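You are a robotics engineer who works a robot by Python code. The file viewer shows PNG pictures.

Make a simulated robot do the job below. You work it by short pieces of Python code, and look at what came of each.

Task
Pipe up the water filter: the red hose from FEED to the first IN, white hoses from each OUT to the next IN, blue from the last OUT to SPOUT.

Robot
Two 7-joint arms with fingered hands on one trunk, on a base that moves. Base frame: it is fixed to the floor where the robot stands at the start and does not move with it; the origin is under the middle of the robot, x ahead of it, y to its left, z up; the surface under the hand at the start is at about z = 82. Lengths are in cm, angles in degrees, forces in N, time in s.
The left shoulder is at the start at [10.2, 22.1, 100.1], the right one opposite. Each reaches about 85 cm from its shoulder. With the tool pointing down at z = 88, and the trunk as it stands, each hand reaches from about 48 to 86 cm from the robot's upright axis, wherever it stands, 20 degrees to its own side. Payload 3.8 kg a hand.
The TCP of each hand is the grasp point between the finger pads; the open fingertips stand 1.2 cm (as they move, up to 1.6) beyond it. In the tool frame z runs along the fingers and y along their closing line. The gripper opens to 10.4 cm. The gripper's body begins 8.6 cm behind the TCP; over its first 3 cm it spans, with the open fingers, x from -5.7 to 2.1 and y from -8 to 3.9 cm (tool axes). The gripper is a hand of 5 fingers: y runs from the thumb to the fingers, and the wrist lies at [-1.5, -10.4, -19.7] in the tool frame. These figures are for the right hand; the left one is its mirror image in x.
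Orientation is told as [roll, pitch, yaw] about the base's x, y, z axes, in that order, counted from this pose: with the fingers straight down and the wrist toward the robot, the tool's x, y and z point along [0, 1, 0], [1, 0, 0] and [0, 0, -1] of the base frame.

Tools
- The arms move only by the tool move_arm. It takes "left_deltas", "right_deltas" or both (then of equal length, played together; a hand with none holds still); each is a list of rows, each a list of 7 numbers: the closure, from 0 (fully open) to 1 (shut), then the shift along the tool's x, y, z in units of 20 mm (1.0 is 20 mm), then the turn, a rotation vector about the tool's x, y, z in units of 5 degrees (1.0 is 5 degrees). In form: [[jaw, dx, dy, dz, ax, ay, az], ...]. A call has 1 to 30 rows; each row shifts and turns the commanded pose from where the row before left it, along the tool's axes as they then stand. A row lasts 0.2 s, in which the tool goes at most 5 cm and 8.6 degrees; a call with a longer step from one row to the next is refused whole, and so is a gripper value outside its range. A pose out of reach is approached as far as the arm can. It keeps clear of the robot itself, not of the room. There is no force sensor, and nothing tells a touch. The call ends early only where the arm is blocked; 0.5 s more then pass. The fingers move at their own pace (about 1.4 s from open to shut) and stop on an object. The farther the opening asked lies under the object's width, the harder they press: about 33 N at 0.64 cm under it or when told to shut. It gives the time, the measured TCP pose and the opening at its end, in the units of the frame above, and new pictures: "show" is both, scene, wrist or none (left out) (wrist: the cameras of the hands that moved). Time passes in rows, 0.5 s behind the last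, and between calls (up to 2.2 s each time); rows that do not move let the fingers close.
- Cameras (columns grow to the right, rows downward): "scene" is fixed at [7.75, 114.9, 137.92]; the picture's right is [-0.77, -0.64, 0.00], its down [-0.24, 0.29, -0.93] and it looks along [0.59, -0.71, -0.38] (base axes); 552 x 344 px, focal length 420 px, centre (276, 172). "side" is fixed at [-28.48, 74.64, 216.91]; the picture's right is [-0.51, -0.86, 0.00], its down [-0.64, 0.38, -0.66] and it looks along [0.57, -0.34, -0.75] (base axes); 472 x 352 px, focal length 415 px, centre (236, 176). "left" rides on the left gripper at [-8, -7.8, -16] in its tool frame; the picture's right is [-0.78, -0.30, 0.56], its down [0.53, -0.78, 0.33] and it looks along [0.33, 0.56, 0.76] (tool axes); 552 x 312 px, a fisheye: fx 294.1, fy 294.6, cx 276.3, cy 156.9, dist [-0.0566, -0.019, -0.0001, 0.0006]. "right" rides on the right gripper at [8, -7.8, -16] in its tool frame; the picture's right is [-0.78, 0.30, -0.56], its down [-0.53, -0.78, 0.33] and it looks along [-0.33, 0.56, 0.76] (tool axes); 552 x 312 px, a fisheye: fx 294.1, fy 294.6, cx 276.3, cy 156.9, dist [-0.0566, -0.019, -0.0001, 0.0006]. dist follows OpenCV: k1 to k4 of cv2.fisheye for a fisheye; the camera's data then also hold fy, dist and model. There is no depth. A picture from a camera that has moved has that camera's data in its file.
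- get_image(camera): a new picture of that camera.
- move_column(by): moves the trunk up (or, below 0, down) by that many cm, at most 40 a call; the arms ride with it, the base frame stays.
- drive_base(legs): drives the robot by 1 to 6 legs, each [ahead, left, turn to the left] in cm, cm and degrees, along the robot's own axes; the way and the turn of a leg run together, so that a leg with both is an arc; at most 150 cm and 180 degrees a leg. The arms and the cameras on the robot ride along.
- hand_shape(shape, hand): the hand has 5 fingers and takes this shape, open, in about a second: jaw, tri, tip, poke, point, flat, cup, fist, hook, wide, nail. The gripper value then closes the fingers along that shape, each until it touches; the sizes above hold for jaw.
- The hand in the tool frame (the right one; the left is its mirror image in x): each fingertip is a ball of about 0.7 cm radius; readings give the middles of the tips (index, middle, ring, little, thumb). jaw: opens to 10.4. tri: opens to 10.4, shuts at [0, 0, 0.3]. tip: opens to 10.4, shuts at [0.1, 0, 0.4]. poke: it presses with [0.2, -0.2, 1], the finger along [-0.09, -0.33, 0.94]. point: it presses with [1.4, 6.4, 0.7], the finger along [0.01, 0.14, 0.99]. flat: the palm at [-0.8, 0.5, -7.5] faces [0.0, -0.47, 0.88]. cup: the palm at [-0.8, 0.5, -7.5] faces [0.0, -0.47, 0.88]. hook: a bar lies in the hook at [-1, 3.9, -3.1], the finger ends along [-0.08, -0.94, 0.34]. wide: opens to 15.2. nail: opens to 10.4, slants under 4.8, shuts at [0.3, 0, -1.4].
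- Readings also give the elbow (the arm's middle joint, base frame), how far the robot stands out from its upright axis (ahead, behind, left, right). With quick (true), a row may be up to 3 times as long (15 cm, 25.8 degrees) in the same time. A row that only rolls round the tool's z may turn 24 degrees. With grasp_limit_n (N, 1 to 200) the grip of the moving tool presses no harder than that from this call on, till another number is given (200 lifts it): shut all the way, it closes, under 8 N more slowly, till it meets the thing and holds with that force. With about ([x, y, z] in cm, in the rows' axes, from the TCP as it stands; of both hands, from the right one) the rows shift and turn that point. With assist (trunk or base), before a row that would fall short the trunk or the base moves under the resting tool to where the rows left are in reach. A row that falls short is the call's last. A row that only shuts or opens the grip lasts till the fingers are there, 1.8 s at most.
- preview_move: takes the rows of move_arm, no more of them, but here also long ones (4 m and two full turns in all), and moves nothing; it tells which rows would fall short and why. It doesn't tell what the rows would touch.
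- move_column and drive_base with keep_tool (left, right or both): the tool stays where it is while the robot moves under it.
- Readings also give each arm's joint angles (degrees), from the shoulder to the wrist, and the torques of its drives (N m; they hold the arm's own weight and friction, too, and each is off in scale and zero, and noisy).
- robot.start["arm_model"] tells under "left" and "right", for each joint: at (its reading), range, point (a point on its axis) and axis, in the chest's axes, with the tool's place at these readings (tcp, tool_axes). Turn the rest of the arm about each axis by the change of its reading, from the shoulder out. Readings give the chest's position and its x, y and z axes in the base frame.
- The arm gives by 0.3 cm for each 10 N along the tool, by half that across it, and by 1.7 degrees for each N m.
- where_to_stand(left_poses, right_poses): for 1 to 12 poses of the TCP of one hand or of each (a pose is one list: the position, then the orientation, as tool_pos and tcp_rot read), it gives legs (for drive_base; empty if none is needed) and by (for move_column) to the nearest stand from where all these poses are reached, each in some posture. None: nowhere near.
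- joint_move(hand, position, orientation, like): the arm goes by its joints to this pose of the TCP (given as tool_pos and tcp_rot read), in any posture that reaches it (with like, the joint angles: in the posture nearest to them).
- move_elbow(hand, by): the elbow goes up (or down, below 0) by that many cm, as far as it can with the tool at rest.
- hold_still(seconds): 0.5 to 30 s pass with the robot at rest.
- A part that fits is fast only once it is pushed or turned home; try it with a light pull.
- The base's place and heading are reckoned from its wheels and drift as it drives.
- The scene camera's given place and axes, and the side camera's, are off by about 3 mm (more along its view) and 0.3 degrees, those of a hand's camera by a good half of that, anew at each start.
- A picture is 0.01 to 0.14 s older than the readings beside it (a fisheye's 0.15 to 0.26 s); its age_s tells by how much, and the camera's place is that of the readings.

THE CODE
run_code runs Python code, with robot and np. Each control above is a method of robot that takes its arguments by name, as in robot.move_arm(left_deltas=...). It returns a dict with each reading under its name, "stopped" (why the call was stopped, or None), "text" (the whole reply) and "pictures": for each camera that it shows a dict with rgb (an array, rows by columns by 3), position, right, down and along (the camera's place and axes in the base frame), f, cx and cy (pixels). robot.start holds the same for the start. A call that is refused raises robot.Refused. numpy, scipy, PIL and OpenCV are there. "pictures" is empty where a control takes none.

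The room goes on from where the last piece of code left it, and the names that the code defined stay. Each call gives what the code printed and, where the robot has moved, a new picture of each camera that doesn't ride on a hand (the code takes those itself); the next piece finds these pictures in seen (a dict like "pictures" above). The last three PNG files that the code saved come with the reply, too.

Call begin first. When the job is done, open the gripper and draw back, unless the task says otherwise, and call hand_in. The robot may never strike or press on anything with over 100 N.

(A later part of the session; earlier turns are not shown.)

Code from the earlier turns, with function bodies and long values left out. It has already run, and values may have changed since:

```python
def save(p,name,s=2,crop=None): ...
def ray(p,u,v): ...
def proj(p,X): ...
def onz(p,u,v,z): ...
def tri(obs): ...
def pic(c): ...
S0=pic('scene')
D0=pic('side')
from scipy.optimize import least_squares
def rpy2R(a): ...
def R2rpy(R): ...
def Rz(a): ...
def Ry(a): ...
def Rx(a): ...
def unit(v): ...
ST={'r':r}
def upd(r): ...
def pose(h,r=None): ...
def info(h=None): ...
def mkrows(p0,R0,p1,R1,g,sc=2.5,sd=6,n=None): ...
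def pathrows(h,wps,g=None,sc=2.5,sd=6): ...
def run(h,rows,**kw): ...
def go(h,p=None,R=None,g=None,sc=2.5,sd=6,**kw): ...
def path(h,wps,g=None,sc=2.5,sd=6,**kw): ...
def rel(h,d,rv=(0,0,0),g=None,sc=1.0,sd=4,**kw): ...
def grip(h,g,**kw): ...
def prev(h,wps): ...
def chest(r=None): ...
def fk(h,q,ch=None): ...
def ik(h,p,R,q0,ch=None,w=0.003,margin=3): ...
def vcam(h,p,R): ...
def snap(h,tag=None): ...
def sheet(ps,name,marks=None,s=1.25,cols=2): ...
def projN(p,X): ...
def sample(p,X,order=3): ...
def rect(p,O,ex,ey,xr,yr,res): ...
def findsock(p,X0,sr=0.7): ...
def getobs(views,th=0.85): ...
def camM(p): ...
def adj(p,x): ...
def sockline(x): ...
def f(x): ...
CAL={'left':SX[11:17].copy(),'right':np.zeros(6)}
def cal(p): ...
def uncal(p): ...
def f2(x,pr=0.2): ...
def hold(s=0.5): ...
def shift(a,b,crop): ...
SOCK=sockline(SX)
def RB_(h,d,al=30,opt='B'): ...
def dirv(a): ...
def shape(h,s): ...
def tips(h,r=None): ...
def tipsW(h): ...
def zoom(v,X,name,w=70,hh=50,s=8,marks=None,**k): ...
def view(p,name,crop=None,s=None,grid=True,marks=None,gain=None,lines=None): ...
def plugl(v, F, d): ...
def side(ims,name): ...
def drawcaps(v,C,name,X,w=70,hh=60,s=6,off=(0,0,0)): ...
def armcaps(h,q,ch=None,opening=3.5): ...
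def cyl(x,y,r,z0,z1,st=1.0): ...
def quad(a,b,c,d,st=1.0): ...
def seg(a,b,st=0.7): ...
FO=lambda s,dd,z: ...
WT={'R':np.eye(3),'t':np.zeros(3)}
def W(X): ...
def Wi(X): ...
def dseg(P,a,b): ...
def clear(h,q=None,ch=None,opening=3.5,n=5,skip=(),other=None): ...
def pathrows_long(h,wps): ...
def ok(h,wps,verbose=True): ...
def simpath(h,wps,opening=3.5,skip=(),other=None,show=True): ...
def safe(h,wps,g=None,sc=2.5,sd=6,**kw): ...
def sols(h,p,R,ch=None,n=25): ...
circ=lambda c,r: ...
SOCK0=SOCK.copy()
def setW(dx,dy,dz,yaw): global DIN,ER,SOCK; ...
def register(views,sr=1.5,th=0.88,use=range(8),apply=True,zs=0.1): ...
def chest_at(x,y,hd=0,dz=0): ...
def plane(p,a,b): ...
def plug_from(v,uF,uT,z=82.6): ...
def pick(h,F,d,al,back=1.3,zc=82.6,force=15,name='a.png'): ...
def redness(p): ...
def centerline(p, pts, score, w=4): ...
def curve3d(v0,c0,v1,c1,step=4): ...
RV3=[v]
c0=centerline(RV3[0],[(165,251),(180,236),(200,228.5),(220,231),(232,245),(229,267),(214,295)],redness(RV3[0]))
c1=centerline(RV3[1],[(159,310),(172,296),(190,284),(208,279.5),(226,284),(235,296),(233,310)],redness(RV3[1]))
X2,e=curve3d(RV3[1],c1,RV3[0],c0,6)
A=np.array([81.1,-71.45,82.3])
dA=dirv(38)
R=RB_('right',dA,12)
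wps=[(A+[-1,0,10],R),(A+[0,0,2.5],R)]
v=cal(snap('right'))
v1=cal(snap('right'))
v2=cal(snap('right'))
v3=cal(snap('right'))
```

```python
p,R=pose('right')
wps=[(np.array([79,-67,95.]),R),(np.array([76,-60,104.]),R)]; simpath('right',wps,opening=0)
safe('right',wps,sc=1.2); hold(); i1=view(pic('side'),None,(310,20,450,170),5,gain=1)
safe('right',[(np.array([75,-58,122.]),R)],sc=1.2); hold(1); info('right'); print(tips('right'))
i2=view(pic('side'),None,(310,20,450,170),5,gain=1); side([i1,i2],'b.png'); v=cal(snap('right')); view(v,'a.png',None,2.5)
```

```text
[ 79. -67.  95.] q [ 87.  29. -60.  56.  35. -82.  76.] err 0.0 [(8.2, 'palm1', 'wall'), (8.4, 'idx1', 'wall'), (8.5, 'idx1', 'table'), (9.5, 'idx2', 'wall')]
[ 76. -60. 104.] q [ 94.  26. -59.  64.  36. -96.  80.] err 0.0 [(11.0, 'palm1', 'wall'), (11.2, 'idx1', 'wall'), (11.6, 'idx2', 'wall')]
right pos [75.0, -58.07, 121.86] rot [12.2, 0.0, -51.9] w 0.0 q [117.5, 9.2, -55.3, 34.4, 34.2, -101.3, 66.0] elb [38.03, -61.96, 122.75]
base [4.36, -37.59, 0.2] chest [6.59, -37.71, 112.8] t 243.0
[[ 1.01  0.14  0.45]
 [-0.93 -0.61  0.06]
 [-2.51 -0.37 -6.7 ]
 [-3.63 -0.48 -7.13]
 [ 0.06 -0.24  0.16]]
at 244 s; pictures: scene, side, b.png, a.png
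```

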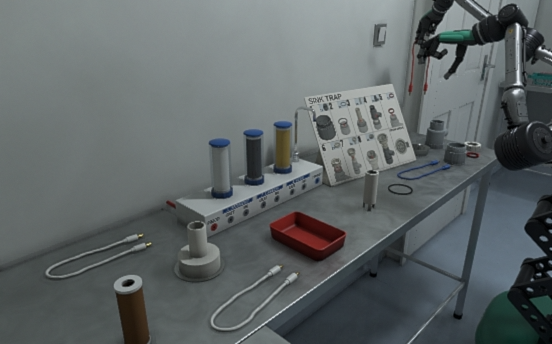

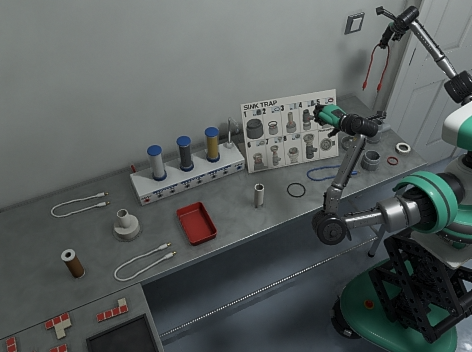

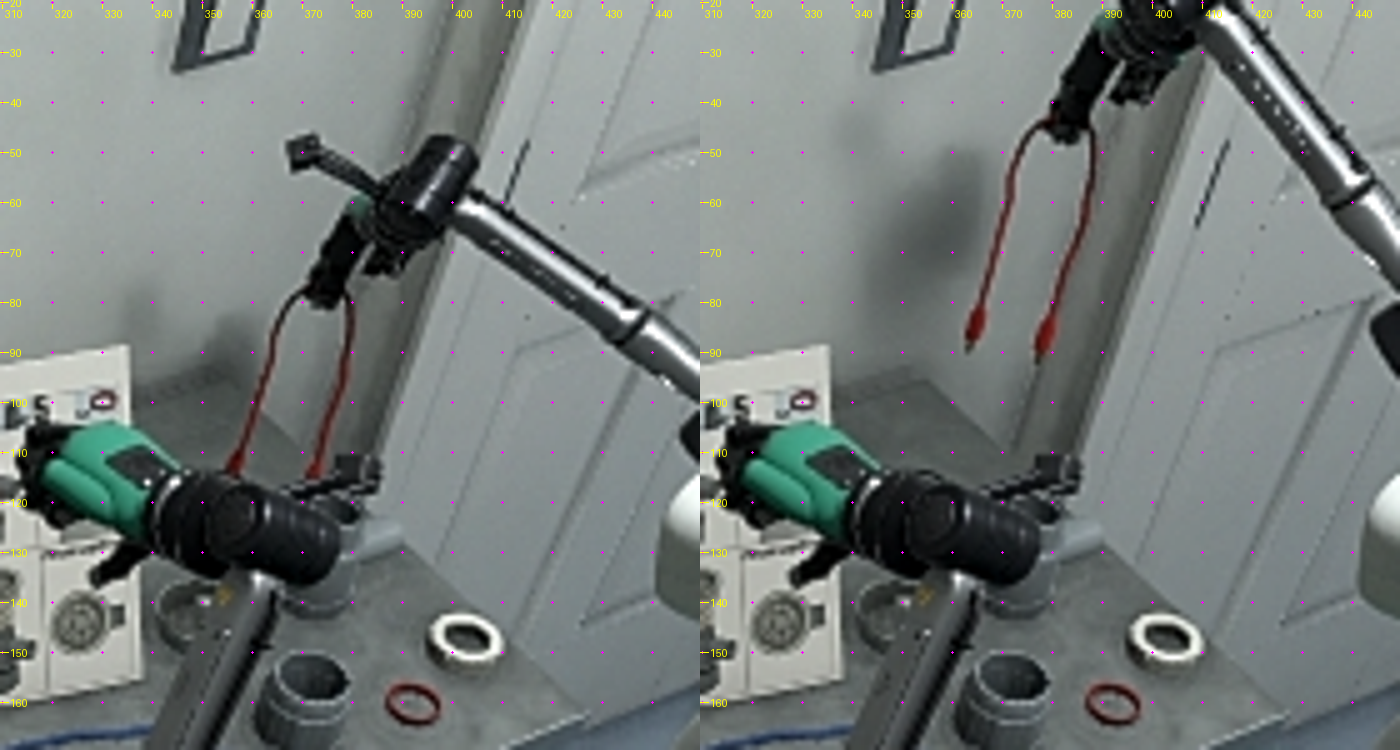

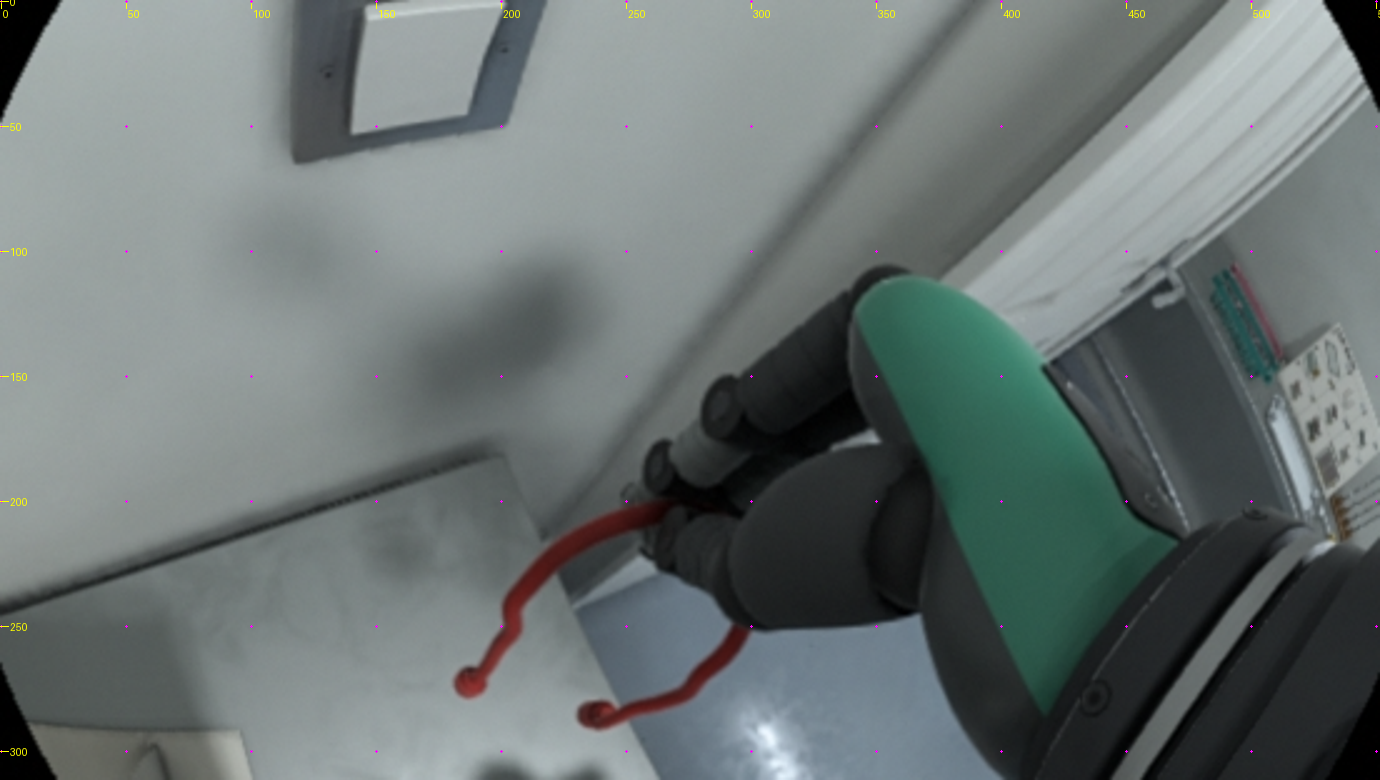

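```python
wps=[(np.array([68,-56,125.]),rpy2R((5,-12,-35))),(np.array([57,-50,125.]),rpy2R((0,-28,-10)))]; simpath('right',wps,opening=0)
safe('right',wps,sc=1.5,sd=4); 
safe('left',[(np.array([48,6,124.]),rpy2R((0,-30,15)))]); hold(1); info()
i1=view(pic('scene'),None,(380,0,552,172),4,gain=1)
r=upd(robot.drive_base(legs=[[0,33,0]])); hold(1); info()
i2=view(pic('scene'),None,(380,0,552,172),4,gain=1); side([i1,i2],'b.png')
```

```text
[ 68. -56. 125.] q [ 113.   22.  -56.   71.   37. -111.   60.] err 0.0 [(18.1, 'palm1', 'wall'), (18.2, 'idx1', 'wall'), (18.5, 'idx2', 'wall')]
[ 57. -50. 125.] q [ 108.   35.  -52.  113.   43. -111.   60.] err 0.0 [(24.7, 'idx1', 'wall'), (25.1, 'idx2', 'wall'), (25.2, 'curl', 'wall'), (25.8, 'th2', 'card')]
left pos [48.02, 6.02, 123.92] rot [0.0, -30.0, 14.9] w 6.61 q [46.2, 68.6, 25.0, 122.4, 58.3, -99.4, 26.1] elb [18.2, 12.11, 106.33]
right pos [57.15, -49.89, 125.22] rot [0.0, -27.7, -10.3] w 0.0 q [114.0, 37.7, -59.2, 112.2, 48.7, -107.5, 64.2] elb [33.99, -75.55, 120.23]
base [4.36, -37.59, 0.2] chest [6.62, -37.58, 113.0] t 253.4
left pos [47.97, 38.73, 123.94] rot [0.0, -30.0, 14.9] w 6.61 q [46.4, 68.8, 24.8, 122.4, 58.4, -99.4, 26.2] elb [18.14, 44.97, 106.46]
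right pos [57.1, -17.07, 125.15] rot [0.0, -27.7, -10.3] w 0.0 q [114.0, 37.7, -59.2, 112.2, 48.7, -107.5, 64.2] elb [34.21, -42.44, 119.95]
base [4.77, -5.05, -0.2] chest [6.61, -4.77, 113.01] t 257.9
at 258 s; pictures: scene, side, b.png
```

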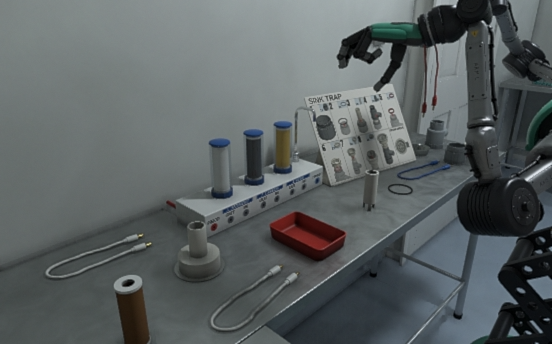

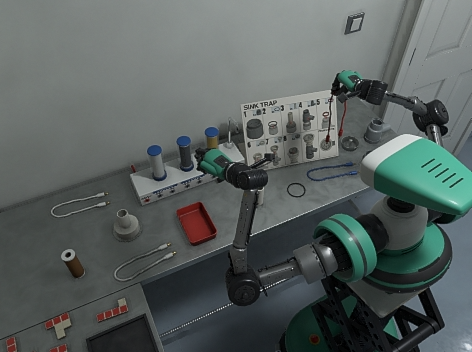

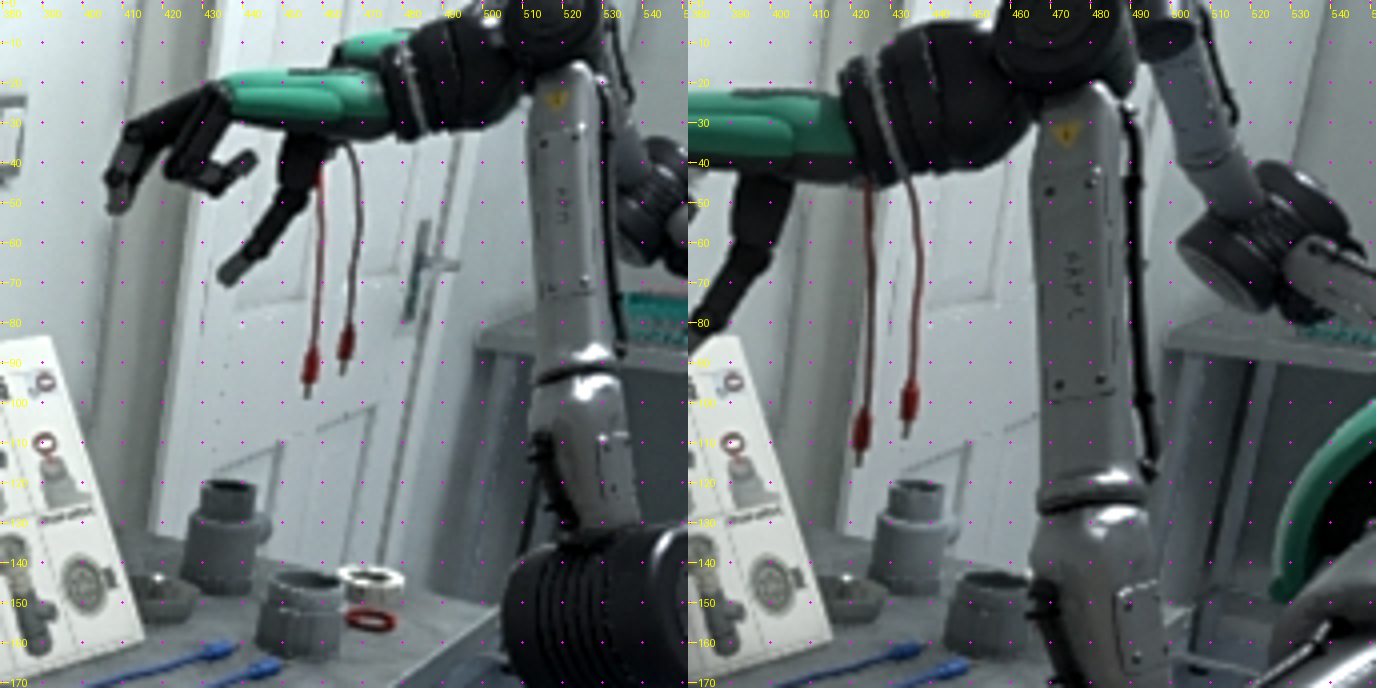

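```python
r=upd(robot.drive_base(legs=[[1,33,0],[0,0,15]])); hold(1.5); info()
v=cal(snap('right')); register([v]); view(v,'a.png',None,2.5,marks=SOCK)
```

```text
left pos [35.83, 80.95, 124.02] rot [0.0, -30.0, 30.1] w 6.61 q [46.4, 68.8, 24.8, 122.4, 58.4, -99.4, 26.2] elb [5.33, 78.94, 106.65]
right pos [59.22, 29.22, 125.24] rot [0.1, -27.8, 4.9] w 0.0 q [114.0, 37.7, -59.2, 112.2, 48.7, -107.5, 64.2] elb [43.62, -1.8, 120.1]
base [5.2, 27.59, 15.3] chest [7.16, 27.84, 112.95] t 266.0
sockets [0, 1, 2, 3, 4, 6] x [-0.4   0.05  0.01  0.12] rms 0.1
at 266 s; pictures: scene, side, a.png
```

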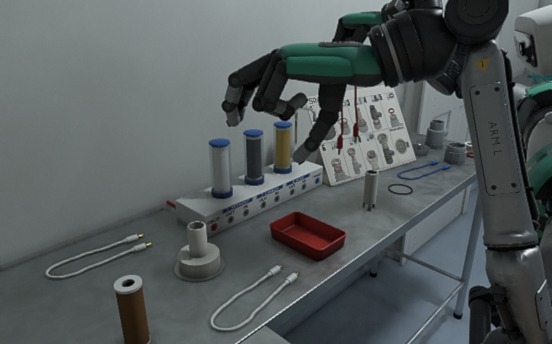

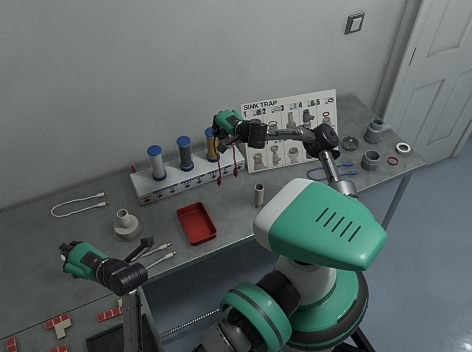

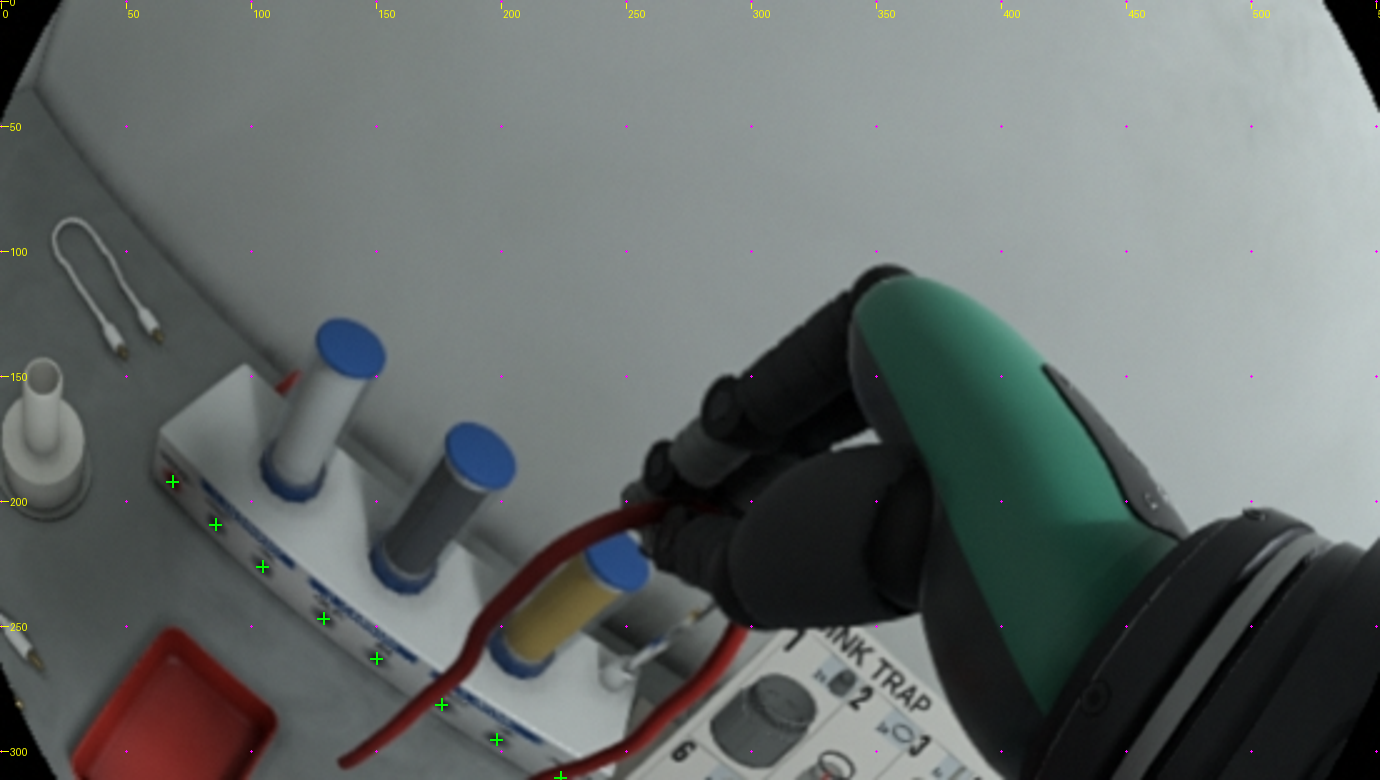

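```python
safe('left',[(np.array([38,84,134.]),rpy2R((0,-35,5)))])
Rl=rpy2R((0,-28,2))
wps=[(np.array([68,46,120.]),Rl),(np.array([73.5,50.5,110.]),Rl)]; simpath('right',wps+[((73.5,50.5,104),Rl),((66,51.5,101),Rl),((56,52,91),Rl),((52,52,86),Rl)],opening=0,other=armcaps('left',ST['r']['left_joint angles']))
safe('right',wps,sc=1.5); hold(2); info()
S=pic('scene');D=pic('side'); side([zoom(S,(74,50,95),None,60,75,5,gain=1),zoom(D,(74,50,95),None,55,55,6,gain=1)],'b.png'); v=cal(snap('left')); view(v,'a.png',None,2.5)
```

```text
[ 68.  46. 120.] q [113.   8. -73.  75.  34. -94.  68.] err 0.0 [(20.0, 'idx2', 'hous'), (20.2, 'th2', 'hous'), (21.0, 'elbow', 'tube'), (25.7, 'upper', 'tube')]
[ 73.5  50.5 110. ] q [105.   0. -80.  60.  28. -80.  72.] err 0.0 [(10.3, 'idx2', 'hous'), (10.8, 'th2', 'hous'), (12.7, 'curl', 'hous'), (15.2, 'idx1', 'hous')]
[ 73.5  50.5 104. ] q [100.   2. -83.  63.  24. -79.  77.] err 0.0 [(8.2, 'idx2', 'hous'), (8.5, 'curl', 'hous'), (9.2, 'idx1', 'hous'), (9.7, 'th2', 'hous')]
[ 66.   51.5 101. ] q [ 97.   3. -85.  78.  22. -90.  86.] err 0.0 [(11.2, 'curl', 'hous'), (11.8, 'idx2', 'hous'), (12.1, 'idx1', 'hous'), (13.1, 'elbow', 'tube')]
[56. 52. 91.] q [  88.    1.  -94.   91.   14. -101.   99.] err 0.0 [(6.3, 'th2', 'tray'), (7.0, 'idx2', 'tray'), (7.6, 'th1', 'tray'), (11.1, 'elbow', 'tube')]
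[52. 52. 86.] q [  83.   -2.  -99.   92.   11. -104.  105.] err 0.0 [(4.1, 'th2', 'tray'), (4.2, 'curl', 'tray'), (4.5, 'idx2', 'tray'), (5.8, 'th1', 'tray')]
left pos [37.96, 84.0, 133.96] rot [-0.3, -35.0, 5.0] w 6.61 q [88.1, 72.8, -8.5, 90.4, 82.9, -88.3, -0.5] elb [6.94, 79.4, 113.22]
right pos [73.53, 50.64, 109.9] rot [0.0, -28.1, 2.3] w 0.0 q [104.8, 0.2, -78.9, 60.2, 27.2, -80.6, 71.7] elb [44.23, 18.1, 115.62]
base [5.2, 27.59, 15.3] chest [7.3, 27.89, 113.11] t 279.9
at 281 s; pictures: scene, side, b.png, a.png
```

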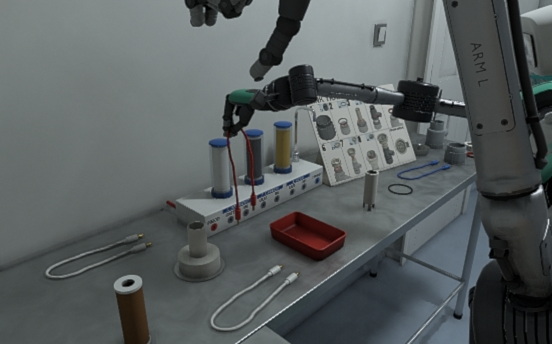

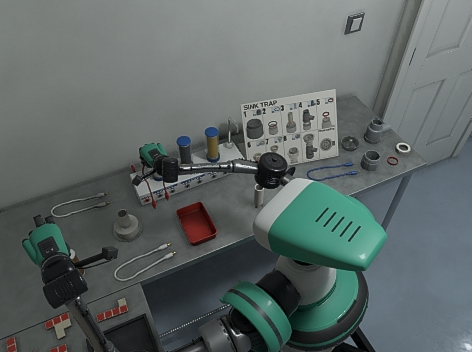

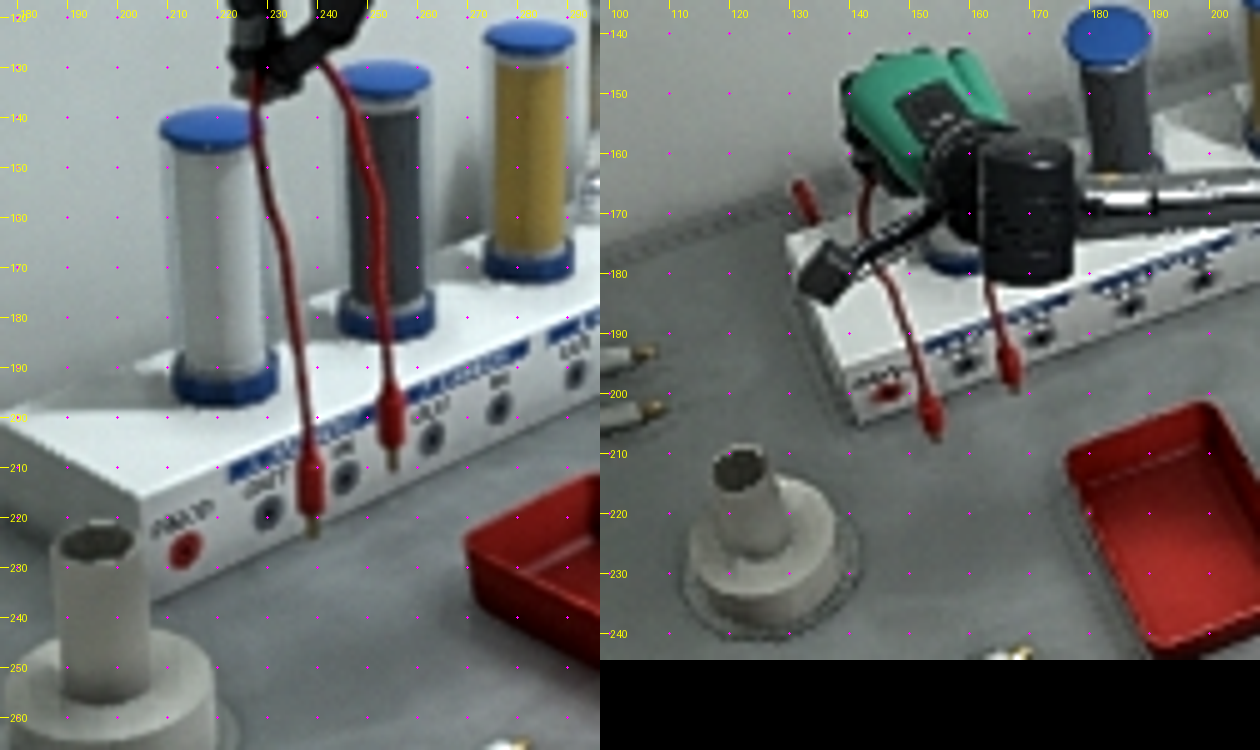

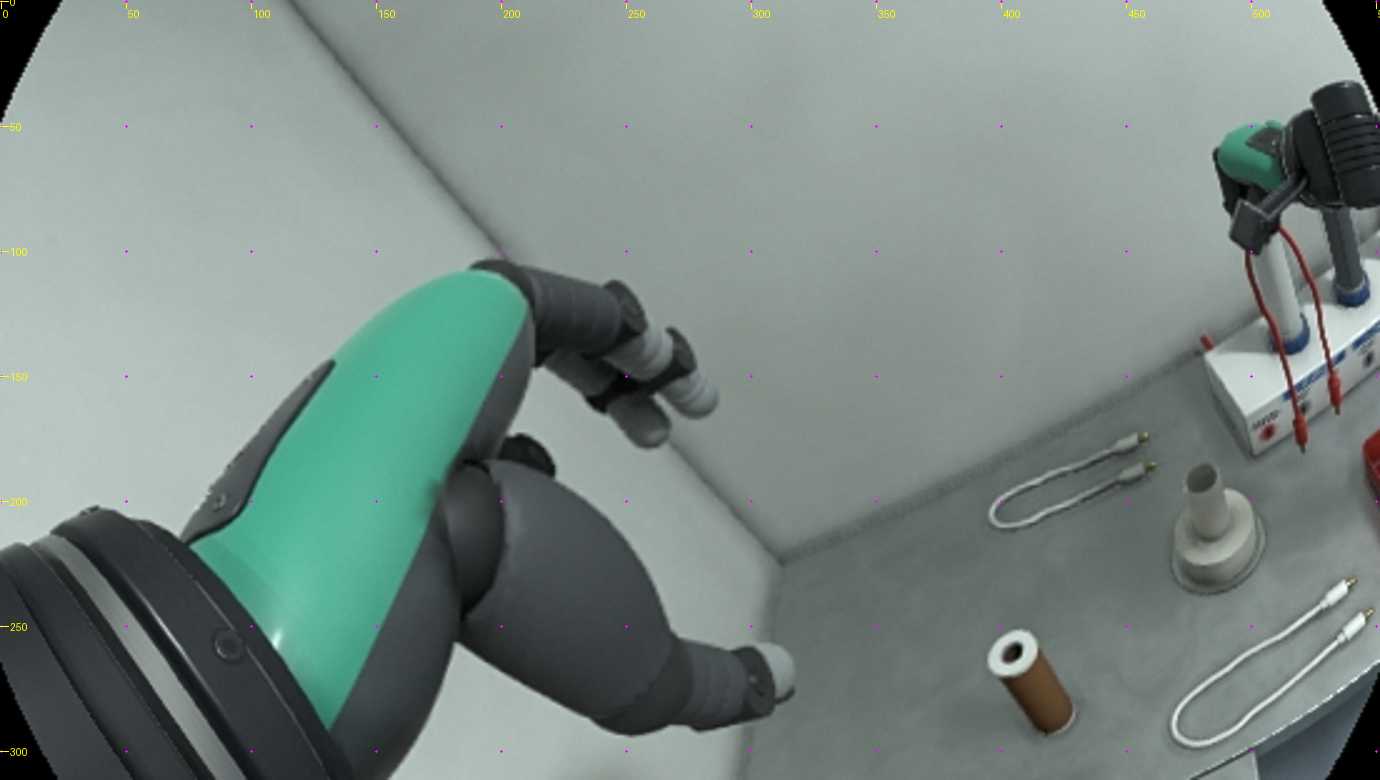

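```python
KP={'scene':[(SOCK0[0],(213.5,226.5)),(SOCK0[1],(230,219)),(SOCK0[2],(245.3,212)),(SOCK0[3],(262.7,204.3)),(SOCK0[4],(276.3,198.3)),(SOCK0[5],(291.4,191.6)),((70.24,22.2,94.5),(312.7,163.3)),((55.84,14.28,93.19),(371.7,172)),((71.36,64.26,92.6),(196,224.5)),((92.71,66.45,82.6),(137,235.7)),((87.79,67.55,82.6),(145,244.7)),((57.05,52.7,82.6),(282,264.8))],
'side':[(SOCK0[0],(146.5,200)),(SOCK0[1],(159,195.3)),(SOCK0[2],(172,190.7)),(SOCK0[3],(186.7,185.6)),(SOCK0[4],(199,181)),(SOCK0[5],(213.3,176)),(SOCK0[7],(238.5,167)),((70.24,22.2,94.5),(222.6,168.5)),((55.84,14.28,93.19),(259,187)),((71.36,64.26,92.6),(122,213)),((92.71,66.45,82.6),(103.5,193.3)),((87.79,67.55,82.6),(105,202.5)),((57.05,52.7,82.6),(170,242.6)),((61.57,-52.52,93.67),(376.5,121))]}
for c,p0 in (('scene',S0),('side',D0)):
    s=least_squares(lambda x:np.r_[np.concatenate([(proj(adj(p0,x),X)-u)/0.4 for X,u in KP[c]]),x/[0.4,0.4,1,0.4,0.4,0.4]],np.zeros(6)); CAL[c]=s.x; print(c,s.x,np.std(s.fun[:-6])*0.4)
def fix(c):
    p=adj(pic(c),CAL[c]); p['position']=W(p['position'])
    for k in('right','down','along'): p[k]=WT['R']@p[k]
    return p
S=fix('scene');D=fix('side')
print(tri([(S,239,224),(D,154.7,208.5)]),tri([(S,255,210.3),(D,167.7,200)]))
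```

```text
scene [ 0.21  0.14  0.04 -0.25  0.3   0.01] 0.32674078817763585
side [-0.31  0.1  -0.17 -0.21  0.17 -0.25] 0.24145894836829884
(array([70.17, 52.22, 87.88]), [0.22, 0.15]) (array([70.3 , 46.45, 89.26]), [0.53, 0.36])
at 282 s; pictures: none, as the robot has not moved
```

```python
wps=[((78.3,51.8,106),Rl),((78.0,51.8,103.8),Rl),((75,52,102),Rl),((71,52.3,99.5),Rl)]
simpath('right',wps,opening=0); safe('right',wps[:1],sc=0.8); hold(2); safe('right',wps[1:],sc=0.6); hold(1); info('right')
S=fix('scene');D=fix('side'); side([zoom(S,(72,50,92),None,60,75,5,gain=1),zoom(D,(72,50,92),None,55,55,6,gain=1)],'b.png')
```

```text
[ 78.3  51.8 106. ] q [102.  -8. -81.  39.  26. -68.  69.] err 0.0 [(6.2, 'idx2', 'hous'), (6.6, 'th2', 'hous'), (7.2, 'curl', 'hous')]
[ 78.   51.8 103.8] q [100.  -7. -82.  42.  24. -68.  72.] err 0.0 [(5.5, 'curl', 'hous'), (5.9, 'idx2', 'hous'), (6.6, 'th2', 'hous')]
[ 75.  52. 102.] q [ 98.  -3. -83.  54.  22. -74.  77.] err 0.0 [(6.6, 'curl', 'hous'), (8.0, 'idx2', 'hous'), (8.4, 'idx1', 'hous')]
[71.  52.3 99.5] q [ 96.  -0. -85.  65.  20. -81.  82.] err 0.0 [(9.7, 'curl', 'hous'), (10.9, 'th2', 'fit'), (11.0, 'palm2', 'hous')]
right pos [71.01, 52.18, 99.59] rot [-0.1, -27.6, 2.2] w 0.0 q [98.4, 0.2, -88.2, 65.5, 24.1, -80.1, 84.0] elb [44.16, 17.74, 111.73]
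base [5.2, 27.59, 15.3] chest [7.28, 28.0, 112.85] t 291.7
at 292 s; pictures: scene, side, b.png
```

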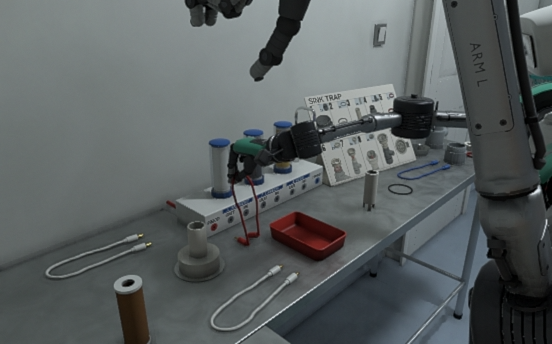

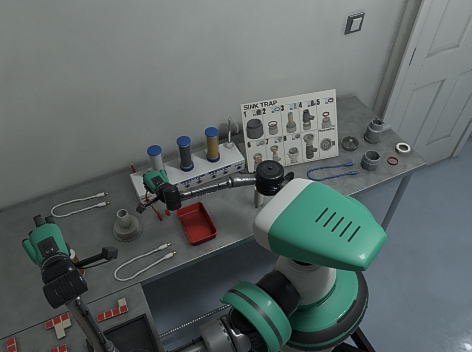

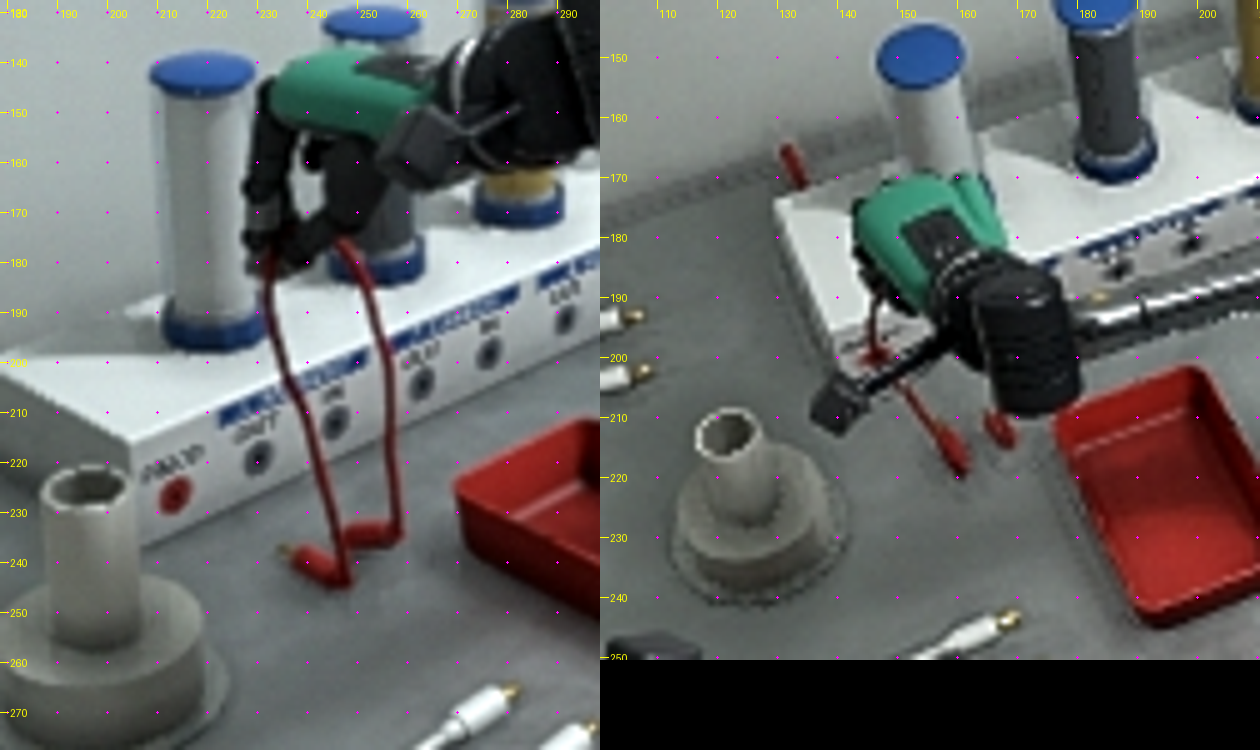

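```python
wps=[((64.6,52.5,98.3),Rl),((59.6,52.8,95.3),Rl),((55.8,53,90.8),Rl),((54,53,86.2),Rl)]
simpath('right',wps,opening=0); safe('right',wps,sc=0.8); hold(1); info('right'); print(clear('right'))
S=fix('scene');D=fix('side'); side([zoom(S,(62,50,86),None,70,60,5,gain=1),zoom(D,(62,50,86),None,55,55,6,gain=1)],'b.png'); v=cal(snap('right')); view(v,'a.png',None,2.5)
```

```text
[64.6 52.5 98.3] q [ 97.   2. -89.  79.  22. -90.  90.] err 0.0 [(11.1, 'th2', 'fit'), (11.2, 'idx2', 'fit'), (12.7, 'curl', 'hous'), (12.8, 'th2', 'tray')]
[59.6 52.8 95.3] q [ 94.   1. -92.  86.  20. -97.  96.] err 0.0 [(10.2, 'th2', 'tray'), (11.0, 'idx2', 'tray'), (11.9, 'elbow', 'tube')]
[55.8 53.  90.8] q [  90.   -1.  -96.   89.   17. -100.  101.] err 0.0 [(6.9, 'th2', 'tray'), (7.6, 'idx2', 'tray'), (8.0, 'th1', 'tray')]
[54.  53.  86.2] q [  86.   -3. -100.   88.   14. -100.  106.] err 0.0 [(4.7, 'curl', 'tray'), (5.1, 'th1', 'tray'), (5.2, 'curl2', 'tray')]
right pos [53.88, 53.07, 86.21] rot [0.3, -28.1, 2.0] w 0.0 q [78.3, -2.0, -93.3, 87.6, 4.9, -101.2, 99.2] elb [41.9, 18.63, 101.66]
base [5.2, 27.59, 15.3] chest [7.28, 27.81, 112.99] t 299.9
[(4.4, 'th1', 'table'), (4.7, 'curl', 'tray'), (5.0, 'th2', 'tray'), (5.2, 'curl2', 'tray'), (5.3, 'th1', 'tray')]
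at 301 s; pictures: scene, side, b.png, a.png
```

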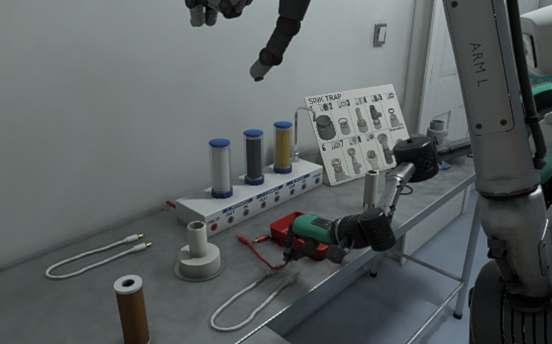

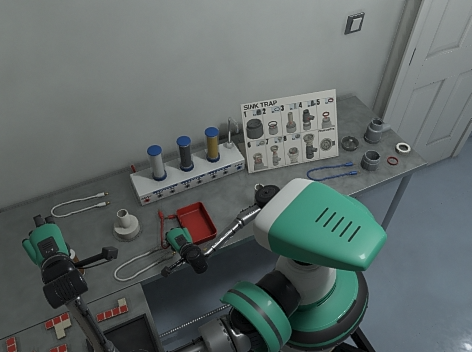

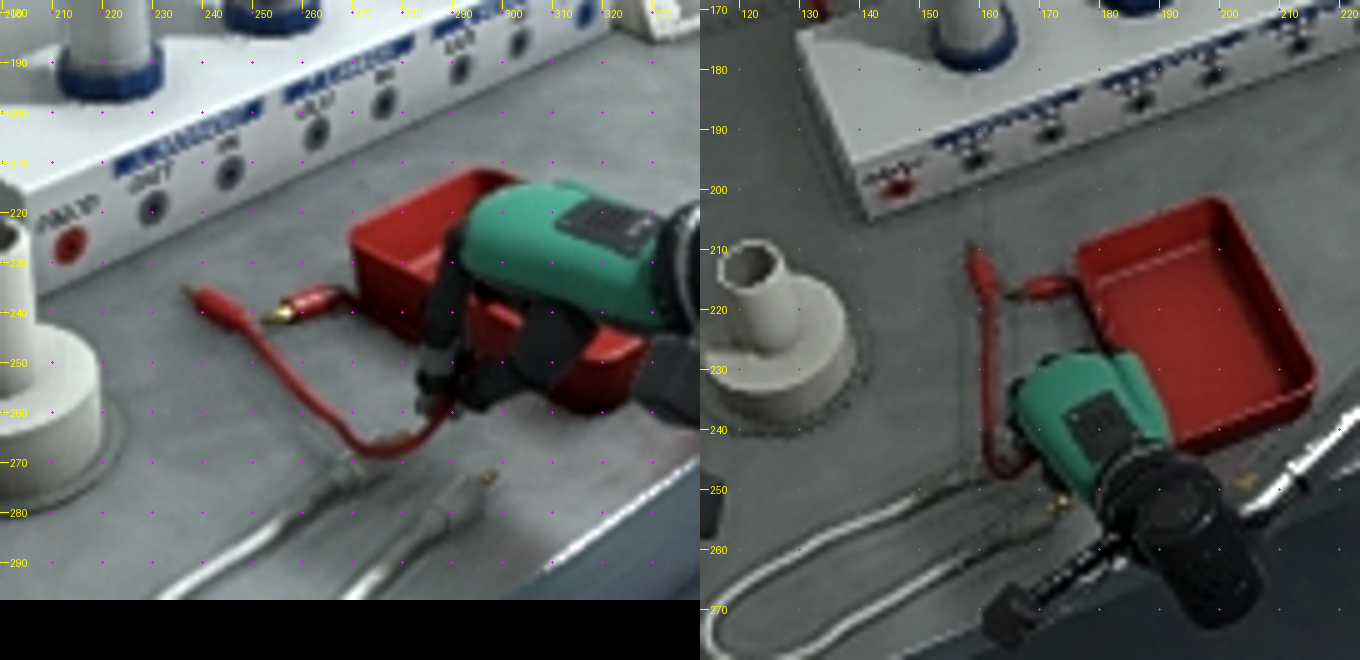

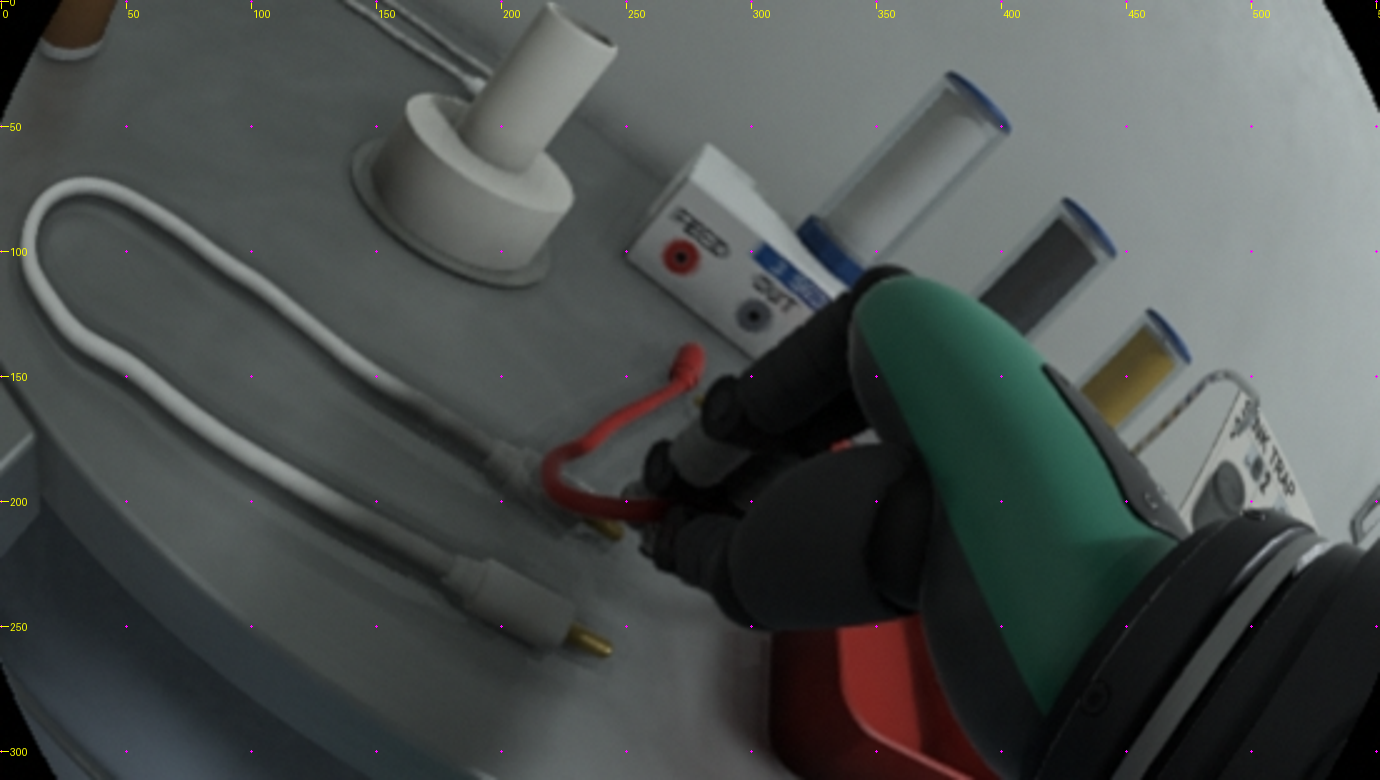

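```python
rel('right',[0,0,-1.3],sc=0.5); grip('right',0.66); hold(0.7); v1=cal(snap('right'))
rel('right',[0,0,3],sc=0.6); hold(); v2=cal(snap('right'))
side([zoom(k,(255,190),None,90,70,3.8,gain=1) for k in (v1,v2)],'b.png')
rel('right',[0,0,8],sc=1.5); hold(); v=cal(snap('right')); view(v,'a.png',None,2.5)
```

```text
at 310 s; pictures: scene, side, b.png, a.png
```

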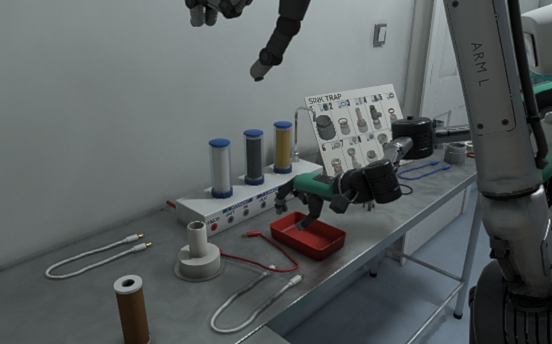

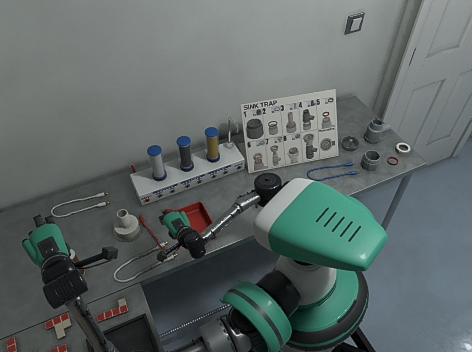

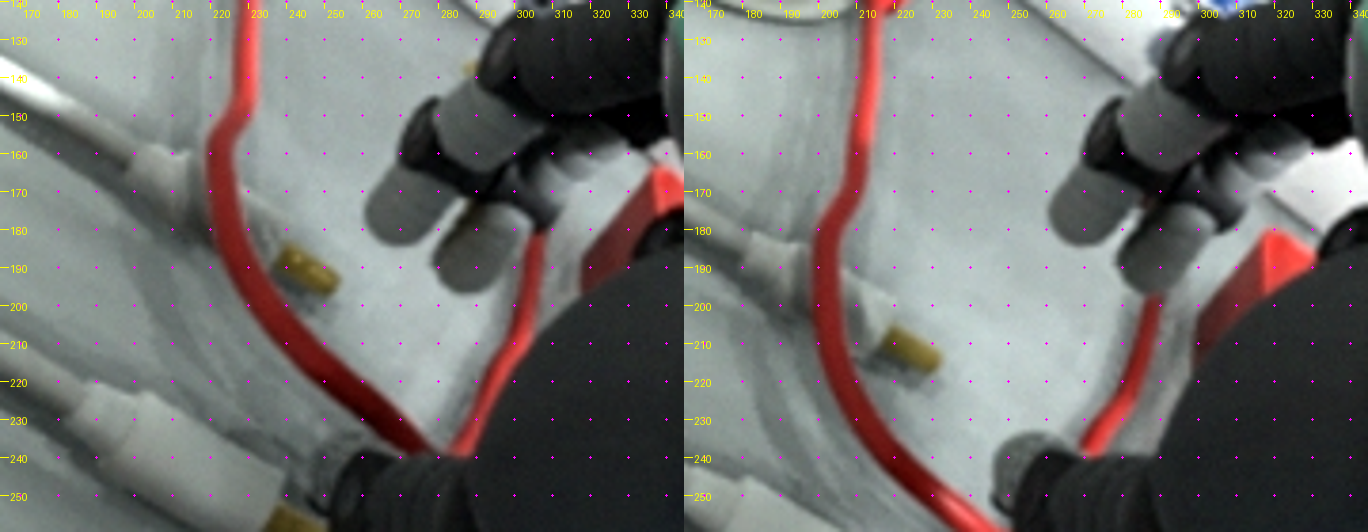

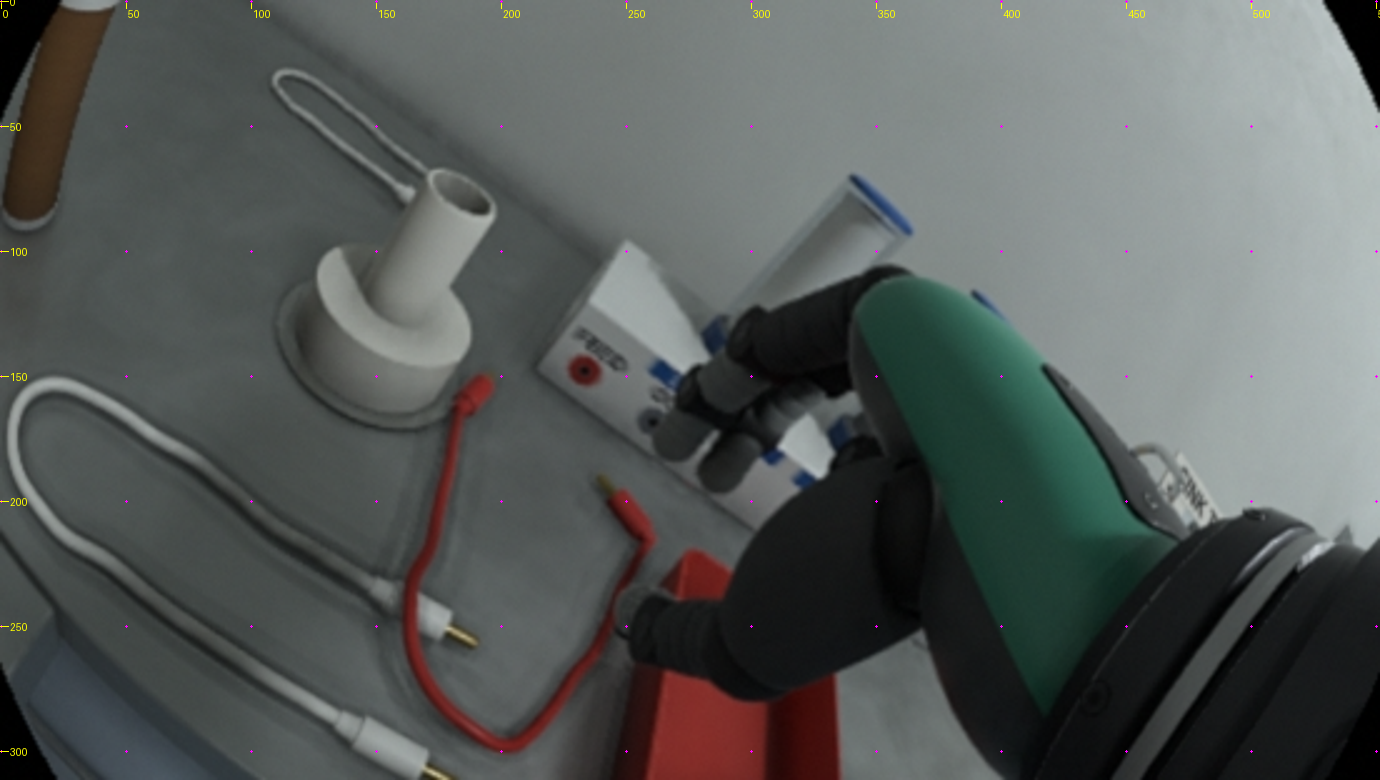

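```python
wps=[((56,35,110),rpy2R((0,-28,5))),((58,15,116),rpy2R((0,-30,10)))]; simpath('right',wps); safe('right',wps)
safe('left',[(np.array([40,76,124.]),rpy2R((0,-30,20)))])
def goto(x,y,hd):
    b=ST['r']['robot x, y, heading']; d=Rz(-b[2])@np.array([x-b[0],y-b[1],0])
    legs=[[float(d[0]),float(d[1]),0.]]
    if abs(hd-b[2])>0.7: legs.append([0.,0.,float(hd-b[2])])
    r=upd(robot.drive_base(legs=legs)); print('base',r['robot x, y, heading'],r['stands out']); return r
goto(7,16,-4); shape('left','tip'); grip('left',0.66); hold(); info()
wps=[((62,56,106),rpy2R((0,-15,25)))]; simpath('left',wps); safe('left',wps); hold()
v=cal(snap('left')); register([v]); view(v,'a.png',None,2.5,marks=SOCK); LV=[v]
```

```text
[ 56.  35. 110.] q [  96.   32.  -68.  126.   30. -111.   79.] err 0.0 [(10.3, 'elbow', 'tube'), (10.5, 'th2', 'tray'), (12.8, 'upper', 'tube'), (15.6, 'fore', 'tube')]
[ 58.  15. 116.] q [ 91.  81. -46. 139.  57. -81.  60.] err 0.0 [(18.3, 'elbow', 'tube'), (19.1, 'th2', 'tube'), (21.0, 'idx2', 'spout'), (21.2, 'upper', 'tube')]
base [7.31, 15.82, -3.7] [51.2, 36.4, 58.0, 57.6]
left pos [55.75, 50.34, 123.94] rot [0.2, -29.8, 0.8] w 3.45 q [50.0, 77.4, 13.1, 122.1, 69.2, -86.5, 30.5] elb [22.08, 65.65, 109.92]
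right pos [52.79, -13.06, 116.01] rot [-0.2, -29.9, -9.5] w 3.45 q [88.4, 80.2, -43.0, 138.6, 57.0, -82.5, 59.2] elb [16.87, -35.44, 113.23]
base [7.31, 15.82, -3.7] chest [9.24, 15.81, 113.05] t 322.3
[ 62.  56. 106.] q [ 35.  70.   1. 118.  43. -90.  47.] err 0.0 [(14.9, 'idx2', 'fit'), (15.7, 'elbow', 'table'), (16.7, 'th2', 'fit'), (19.2, 'upper', 'table')]
sockets [0, 1, 2, 3] x [-0.67  0.37  0.01  0.29] rms 0.04
at 325 s; pictures: scene, side, a.png
```

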